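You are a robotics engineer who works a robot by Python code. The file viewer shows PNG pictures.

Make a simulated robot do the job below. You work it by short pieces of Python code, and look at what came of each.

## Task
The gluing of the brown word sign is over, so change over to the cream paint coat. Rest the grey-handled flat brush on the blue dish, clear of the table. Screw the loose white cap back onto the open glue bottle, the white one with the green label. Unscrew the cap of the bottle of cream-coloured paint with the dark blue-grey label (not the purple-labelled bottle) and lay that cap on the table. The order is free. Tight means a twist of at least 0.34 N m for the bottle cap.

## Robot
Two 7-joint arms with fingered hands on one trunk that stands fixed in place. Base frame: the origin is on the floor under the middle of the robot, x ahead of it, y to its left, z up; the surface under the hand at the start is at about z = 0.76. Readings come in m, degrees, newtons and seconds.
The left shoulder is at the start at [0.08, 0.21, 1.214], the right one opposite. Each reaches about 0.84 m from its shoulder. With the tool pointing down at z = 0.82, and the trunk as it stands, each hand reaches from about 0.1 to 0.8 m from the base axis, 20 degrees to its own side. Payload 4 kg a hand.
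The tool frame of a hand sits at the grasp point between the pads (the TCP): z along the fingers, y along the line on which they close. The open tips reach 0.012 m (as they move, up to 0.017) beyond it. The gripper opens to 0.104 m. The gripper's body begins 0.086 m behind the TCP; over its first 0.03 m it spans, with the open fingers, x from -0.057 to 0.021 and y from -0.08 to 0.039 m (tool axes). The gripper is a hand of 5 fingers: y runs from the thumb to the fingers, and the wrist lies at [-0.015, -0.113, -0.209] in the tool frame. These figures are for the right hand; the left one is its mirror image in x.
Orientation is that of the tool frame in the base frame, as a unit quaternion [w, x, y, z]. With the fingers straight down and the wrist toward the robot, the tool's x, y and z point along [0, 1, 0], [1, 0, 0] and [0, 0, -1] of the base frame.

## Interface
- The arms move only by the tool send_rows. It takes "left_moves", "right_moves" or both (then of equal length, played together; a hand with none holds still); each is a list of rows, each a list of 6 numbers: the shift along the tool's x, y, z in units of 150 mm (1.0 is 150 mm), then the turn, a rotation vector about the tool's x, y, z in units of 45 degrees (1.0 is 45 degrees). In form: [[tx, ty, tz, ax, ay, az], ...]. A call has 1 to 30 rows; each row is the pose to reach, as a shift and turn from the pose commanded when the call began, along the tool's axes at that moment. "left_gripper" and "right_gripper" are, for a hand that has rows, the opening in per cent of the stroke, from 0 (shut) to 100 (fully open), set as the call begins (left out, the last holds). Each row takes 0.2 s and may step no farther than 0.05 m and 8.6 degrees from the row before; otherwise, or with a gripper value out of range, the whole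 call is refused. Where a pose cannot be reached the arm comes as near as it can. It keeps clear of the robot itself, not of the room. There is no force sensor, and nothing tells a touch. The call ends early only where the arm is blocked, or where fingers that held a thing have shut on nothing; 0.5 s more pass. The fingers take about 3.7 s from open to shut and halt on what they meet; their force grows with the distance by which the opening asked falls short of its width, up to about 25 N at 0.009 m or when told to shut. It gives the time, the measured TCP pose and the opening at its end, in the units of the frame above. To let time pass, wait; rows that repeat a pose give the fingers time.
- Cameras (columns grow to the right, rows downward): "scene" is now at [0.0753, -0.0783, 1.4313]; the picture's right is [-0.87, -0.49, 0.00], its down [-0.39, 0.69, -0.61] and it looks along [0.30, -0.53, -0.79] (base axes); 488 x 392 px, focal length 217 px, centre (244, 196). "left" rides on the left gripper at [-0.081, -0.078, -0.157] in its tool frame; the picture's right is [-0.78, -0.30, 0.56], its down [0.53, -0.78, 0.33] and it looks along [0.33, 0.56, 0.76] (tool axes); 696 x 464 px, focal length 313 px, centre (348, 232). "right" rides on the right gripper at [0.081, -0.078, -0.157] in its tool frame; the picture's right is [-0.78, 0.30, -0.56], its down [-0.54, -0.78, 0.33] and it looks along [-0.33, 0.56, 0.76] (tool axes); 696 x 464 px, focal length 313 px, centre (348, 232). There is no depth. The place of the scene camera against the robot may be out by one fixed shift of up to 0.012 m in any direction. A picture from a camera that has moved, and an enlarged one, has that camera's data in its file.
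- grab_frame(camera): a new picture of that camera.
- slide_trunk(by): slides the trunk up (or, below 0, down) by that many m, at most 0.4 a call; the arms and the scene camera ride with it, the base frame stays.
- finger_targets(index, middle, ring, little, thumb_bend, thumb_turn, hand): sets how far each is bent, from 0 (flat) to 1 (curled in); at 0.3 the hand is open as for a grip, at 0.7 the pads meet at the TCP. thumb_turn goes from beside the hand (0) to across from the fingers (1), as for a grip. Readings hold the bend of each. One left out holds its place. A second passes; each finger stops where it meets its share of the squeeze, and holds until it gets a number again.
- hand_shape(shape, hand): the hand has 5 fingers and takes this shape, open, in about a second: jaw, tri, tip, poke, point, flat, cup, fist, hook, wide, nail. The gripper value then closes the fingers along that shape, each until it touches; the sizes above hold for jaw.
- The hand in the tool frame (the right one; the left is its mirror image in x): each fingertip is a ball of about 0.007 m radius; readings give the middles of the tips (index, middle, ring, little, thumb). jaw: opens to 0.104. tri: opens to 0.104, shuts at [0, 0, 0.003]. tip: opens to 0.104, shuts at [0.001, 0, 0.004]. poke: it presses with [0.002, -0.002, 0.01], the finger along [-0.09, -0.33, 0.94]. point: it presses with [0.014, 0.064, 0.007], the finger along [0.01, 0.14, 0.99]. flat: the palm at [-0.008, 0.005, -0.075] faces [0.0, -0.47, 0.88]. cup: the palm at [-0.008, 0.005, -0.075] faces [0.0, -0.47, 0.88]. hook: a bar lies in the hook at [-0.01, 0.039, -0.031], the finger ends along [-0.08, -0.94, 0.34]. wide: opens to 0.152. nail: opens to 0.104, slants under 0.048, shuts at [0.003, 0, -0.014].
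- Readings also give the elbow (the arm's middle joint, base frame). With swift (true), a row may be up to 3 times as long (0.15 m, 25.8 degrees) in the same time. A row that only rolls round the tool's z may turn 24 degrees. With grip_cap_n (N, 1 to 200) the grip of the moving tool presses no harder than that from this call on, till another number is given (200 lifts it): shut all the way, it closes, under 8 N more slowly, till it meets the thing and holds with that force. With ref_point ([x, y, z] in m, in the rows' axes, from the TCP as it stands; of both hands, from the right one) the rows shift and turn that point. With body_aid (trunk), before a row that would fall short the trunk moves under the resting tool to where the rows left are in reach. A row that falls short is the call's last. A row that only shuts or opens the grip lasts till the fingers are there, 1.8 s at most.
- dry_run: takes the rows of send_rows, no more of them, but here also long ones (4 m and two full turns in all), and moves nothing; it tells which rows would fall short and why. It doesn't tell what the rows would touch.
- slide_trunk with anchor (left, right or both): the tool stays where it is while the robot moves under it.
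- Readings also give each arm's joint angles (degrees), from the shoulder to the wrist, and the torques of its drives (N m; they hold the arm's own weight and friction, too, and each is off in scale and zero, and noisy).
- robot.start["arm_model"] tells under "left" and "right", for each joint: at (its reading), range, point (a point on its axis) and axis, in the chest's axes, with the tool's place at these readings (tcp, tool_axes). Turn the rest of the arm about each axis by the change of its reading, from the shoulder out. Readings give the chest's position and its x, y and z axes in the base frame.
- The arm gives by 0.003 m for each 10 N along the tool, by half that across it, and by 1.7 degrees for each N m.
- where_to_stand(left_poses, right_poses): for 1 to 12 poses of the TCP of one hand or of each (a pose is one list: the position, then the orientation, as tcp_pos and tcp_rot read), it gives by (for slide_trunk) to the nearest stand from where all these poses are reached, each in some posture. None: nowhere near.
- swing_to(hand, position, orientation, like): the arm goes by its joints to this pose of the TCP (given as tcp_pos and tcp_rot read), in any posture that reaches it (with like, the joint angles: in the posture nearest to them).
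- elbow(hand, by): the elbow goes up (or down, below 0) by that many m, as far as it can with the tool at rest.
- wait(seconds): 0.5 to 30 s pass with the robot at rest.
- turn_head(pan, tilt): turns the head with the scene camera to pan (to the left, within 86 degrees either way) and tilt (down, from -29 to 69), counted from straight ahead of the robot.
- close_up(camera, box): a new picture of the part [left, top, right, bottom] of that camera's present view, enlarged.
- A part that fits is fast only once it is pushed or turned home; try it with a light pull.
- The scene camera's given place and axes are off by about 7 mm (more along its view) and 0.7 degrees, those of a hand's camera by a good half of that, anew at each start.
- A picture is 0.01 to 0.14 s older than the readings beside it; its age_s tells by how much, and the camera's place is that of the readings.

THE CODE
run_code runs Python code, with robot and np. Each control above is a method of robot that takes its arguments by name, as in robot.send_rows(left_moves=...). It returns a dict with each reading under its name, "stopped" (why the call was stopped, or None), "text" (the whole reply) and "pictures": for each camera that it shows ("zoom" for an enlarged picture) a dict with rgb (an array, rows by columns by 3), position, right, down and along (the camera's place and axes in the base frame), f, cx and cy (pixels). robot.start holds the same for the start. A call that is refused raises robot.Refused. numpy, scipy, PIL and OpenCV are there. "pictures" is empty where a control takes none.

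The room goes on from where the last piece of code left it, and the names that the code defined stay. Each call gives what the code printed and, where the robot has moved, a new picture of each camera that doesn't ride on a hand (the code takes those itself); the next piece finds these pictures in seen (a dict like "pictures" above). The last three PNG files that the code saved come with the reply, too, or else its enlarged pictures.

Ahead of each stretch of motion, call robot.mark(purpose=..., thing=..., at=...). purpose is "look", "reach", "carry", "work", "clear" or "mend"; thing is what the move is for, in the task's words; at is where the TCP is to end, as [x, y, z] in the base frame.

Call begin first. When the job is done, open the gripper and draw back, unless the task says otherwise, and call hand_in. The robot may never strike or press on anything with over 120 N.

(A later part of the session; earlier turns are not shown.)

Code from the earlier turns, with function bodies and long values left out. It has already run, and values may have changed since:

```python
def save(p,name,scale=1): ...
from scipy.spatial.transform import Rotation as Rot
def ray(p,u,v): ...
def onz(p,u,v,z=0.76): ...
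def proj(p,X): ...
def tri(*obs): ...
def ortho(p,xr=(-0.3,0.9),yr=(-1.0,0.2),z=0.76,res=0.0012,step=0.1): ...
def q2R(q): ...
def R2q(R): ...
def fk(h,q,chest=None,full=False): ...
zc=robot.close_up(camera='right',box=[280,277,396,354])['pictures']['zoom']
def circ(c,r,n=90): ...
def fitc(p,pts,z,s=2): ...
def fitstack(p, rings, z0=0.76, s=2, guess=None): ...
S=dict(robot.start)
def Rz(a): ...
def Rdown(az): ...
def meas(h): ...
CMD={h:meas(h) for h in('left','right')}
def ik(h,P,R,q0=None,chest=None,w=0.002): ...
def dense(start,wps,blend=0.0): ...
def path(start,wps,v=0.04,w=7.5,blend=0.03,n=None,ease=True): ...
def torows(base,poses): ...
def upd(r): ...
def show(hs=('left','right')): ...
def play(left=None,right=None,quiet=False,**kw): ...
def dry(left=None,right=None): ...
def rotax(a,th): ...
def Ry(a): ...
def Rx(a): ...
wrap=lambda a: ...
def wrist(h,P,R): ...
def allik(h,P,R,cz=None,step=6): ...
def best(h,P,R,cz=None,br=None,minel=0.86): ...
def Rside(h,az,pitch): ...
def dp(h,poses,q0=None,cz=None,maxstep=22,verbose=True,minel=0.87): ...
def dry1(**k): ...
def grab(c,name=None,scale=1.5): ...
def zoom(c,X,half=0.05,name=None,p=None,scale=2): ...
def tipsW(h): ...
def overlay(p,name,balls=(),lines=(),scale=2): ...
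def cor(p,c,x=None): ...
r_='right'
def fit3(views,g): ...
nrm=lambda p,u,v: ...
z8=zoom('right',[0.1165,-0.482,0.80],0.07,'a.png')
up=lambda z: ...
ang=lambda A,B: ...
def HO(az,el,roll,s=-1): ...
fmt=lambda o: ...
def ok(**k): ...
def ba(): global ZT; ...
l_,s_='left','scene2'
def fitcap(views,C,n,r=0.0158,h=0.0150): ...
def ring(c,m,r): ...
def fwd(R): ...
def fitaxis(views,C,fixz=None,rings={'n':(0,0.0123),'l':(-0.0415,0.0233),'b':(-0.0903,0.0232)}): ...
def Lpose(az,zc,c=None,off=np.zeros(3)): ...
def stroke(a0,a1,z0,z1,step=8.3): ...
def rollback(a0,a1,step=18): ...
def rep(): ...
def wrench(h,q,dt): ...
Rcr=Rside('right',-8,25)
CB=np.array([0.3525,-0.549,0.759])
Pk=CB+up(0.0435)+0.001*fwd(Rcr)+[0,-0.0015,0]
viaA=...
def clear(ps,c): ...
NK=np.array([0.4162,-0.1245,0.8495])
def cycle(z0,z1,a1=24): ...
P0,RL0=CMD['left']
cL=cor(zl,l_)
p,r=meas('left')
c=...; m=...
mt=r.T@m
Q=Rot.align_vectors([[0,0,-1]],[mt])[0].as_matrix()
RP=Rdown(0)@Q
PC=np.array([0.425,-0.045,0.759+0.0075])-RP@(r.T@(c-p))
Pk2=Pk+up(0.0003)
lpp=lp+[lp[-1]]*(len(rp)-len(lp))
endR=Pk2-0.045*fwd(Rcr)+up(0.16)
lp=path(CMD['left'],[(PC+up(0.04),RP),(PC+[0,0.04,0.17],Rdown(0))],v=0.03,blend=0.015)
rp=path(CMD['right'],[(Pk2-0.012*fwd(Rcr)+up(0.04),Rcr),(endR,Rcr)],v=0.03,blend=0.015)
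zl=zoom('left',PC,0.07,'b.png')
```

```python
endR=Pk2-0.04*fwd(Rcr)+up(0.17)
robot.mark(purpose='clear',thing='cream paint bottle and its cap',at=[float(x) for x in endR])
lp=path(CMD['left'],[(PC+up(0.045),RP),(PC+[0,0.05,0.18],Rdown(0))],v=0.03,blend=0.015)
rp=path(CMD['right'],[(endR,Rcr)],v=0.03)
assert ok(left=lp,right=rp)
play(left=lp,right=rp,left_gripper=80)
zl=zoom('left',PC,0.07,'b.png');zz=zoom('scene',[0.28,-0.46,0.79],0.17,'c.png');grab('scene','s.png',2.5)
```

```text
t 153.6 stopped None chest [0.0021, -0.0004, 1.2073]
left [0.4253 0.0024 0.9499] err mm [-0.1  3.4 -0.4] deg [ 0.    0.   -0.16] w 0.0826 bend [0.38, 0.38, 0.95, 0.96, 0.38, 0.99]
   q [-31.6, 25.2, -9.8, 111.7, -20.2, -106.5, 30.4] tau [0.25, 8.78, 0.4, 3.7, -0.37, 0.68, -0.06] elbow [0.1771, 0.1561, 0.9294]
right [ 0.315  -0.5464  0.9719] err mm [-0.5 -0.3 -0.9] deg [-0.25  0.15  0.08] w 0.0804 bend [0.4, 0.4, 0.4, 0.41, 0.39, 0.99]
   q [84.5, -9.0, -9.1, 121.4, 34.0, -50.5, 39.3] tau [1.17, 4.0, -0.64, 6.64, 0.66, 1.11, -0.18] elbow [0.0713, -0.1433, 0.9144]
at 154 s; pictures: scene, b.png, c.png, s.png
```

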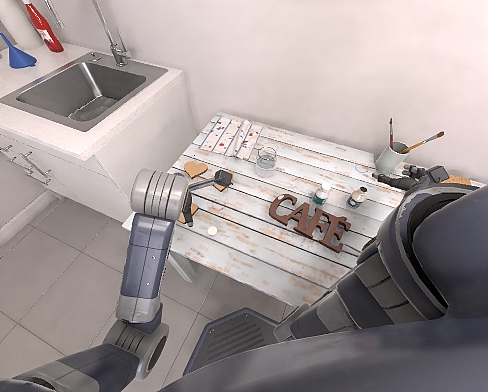

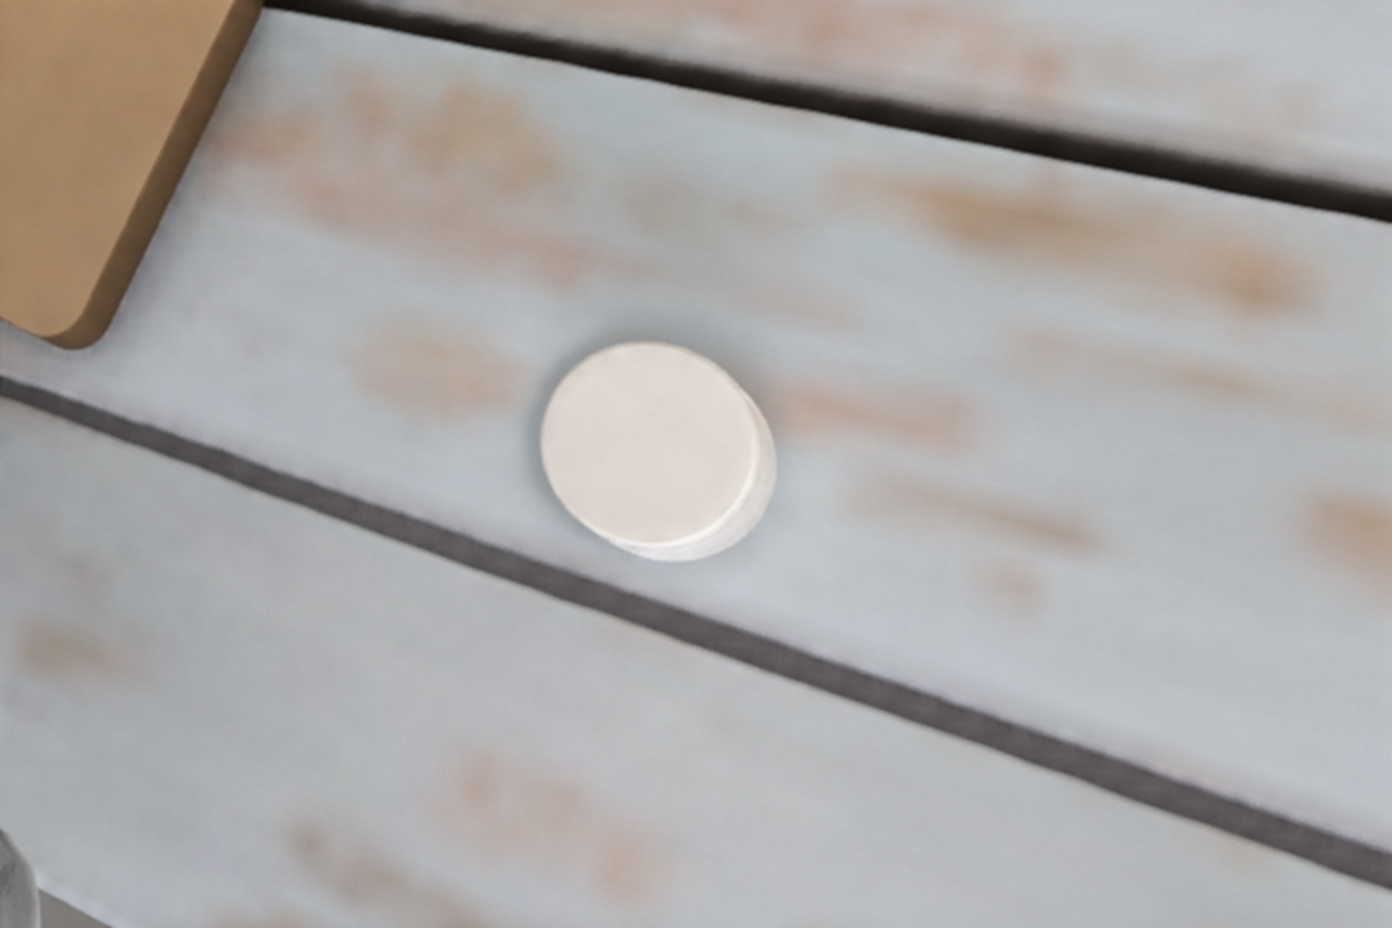

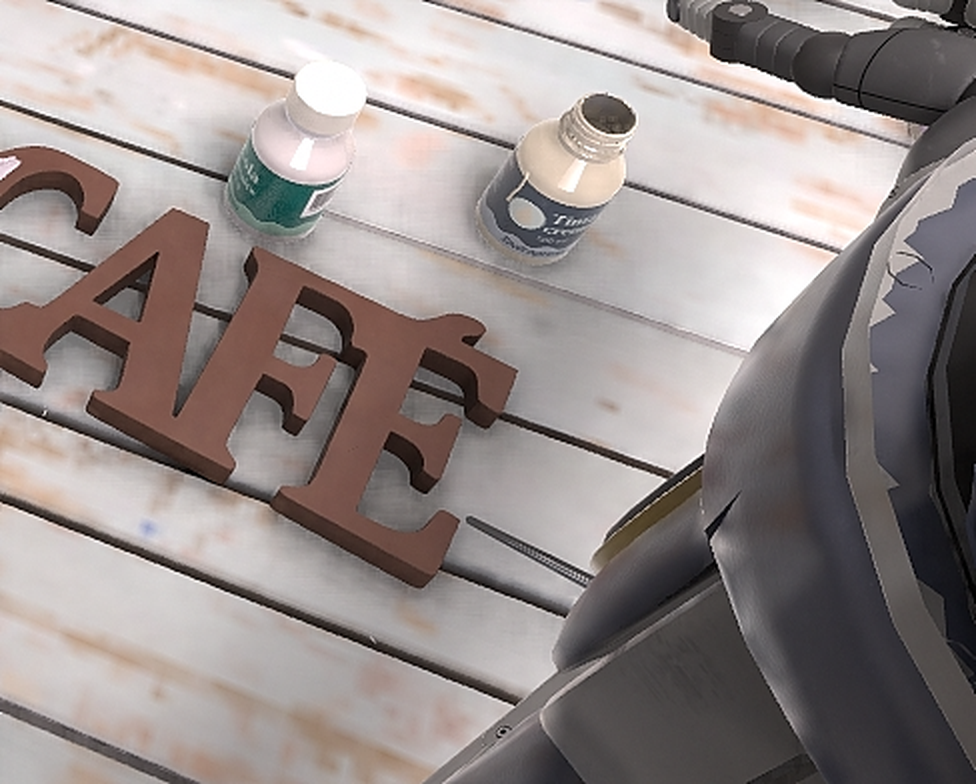

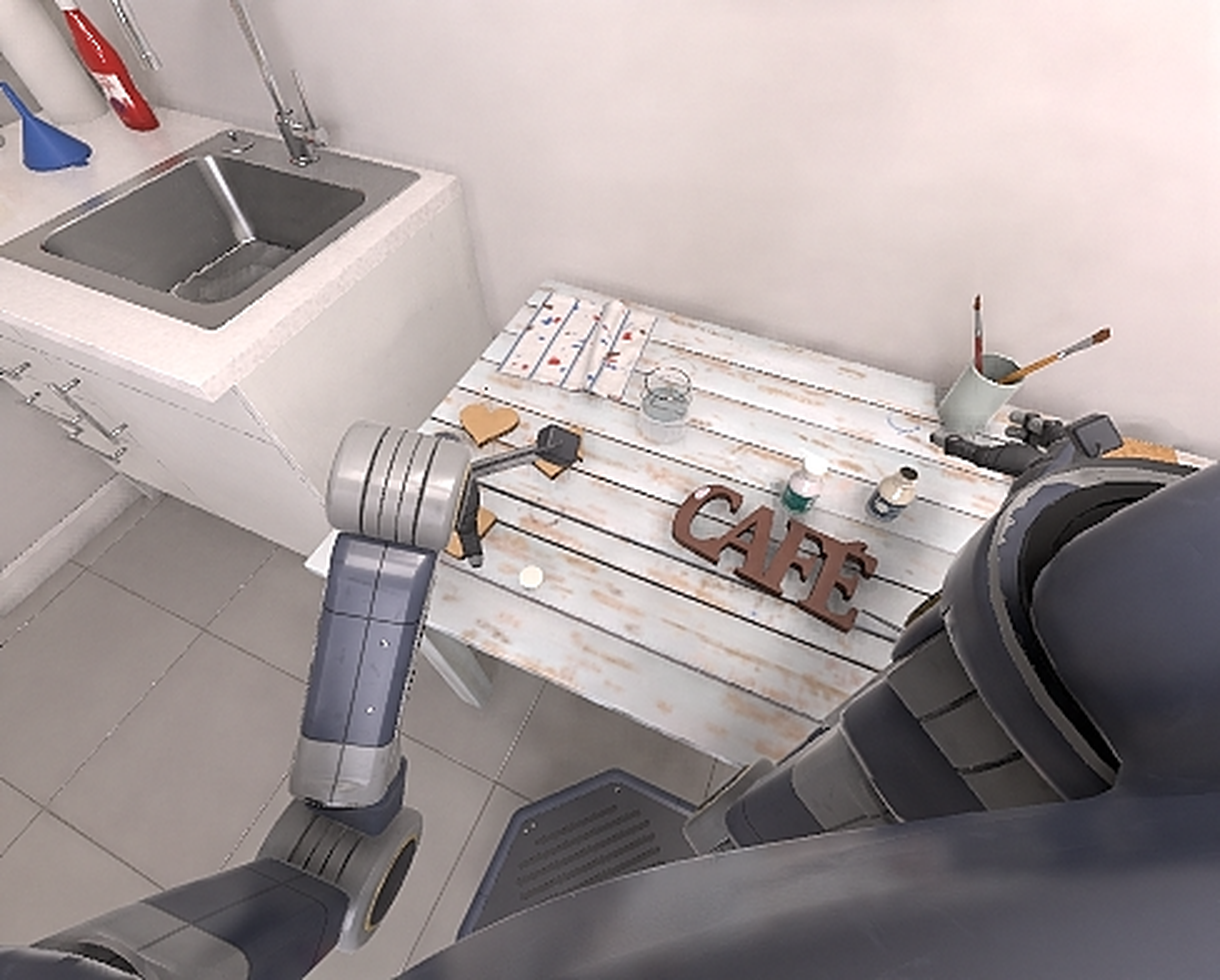

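```python
cs=cor(zz,s_);a=onz(cs,467/2,519/2,0.80);b=onz(cs,587/2,580/2,0.80);print('brush end',a,'direction',np.degrees(np.arctan2(*(a-b)[[1,0]])))
c8=cor(z8,r_);d=onz(c8,1000/2,610/2,0.80)-onz(c8,530/2,338/2,0.80);print('direction when laid',np.degrees(np.arctan2(d[1],d[0])))
print('glue',onz(cs,331/2,87/2,0.853),'cream',onz(cs,606/2,116/2,0.8505))
n1=onz(cs,606/2,116/2,0.8505);d1=onz(cs,528/2,176/2,0.812)-n1
c0=cor(zc,r_);d0=onz(c0,562/2,305/2,0.812)-onz(c0,901/2,400/2,0.853)
print('cream turn',np.degrees(np.arctan2(d1[1],d1[0])-np.arctan2(d0[1],d0[0])))
```

```text
brush end [ 0.2238 -0.3995  0.8   ] direction 36.035030265816424
direction when laid 35.98132853765363
glue [ 0.4022 -0.4361  0.853 ] cream [ 0.3451 -0.5401  0.8505]
cream turn 11.494859829987854
at 154 s; pictures: none, as the robot has not moved
```

Request:
hand_in()

```text
Handed in.
```

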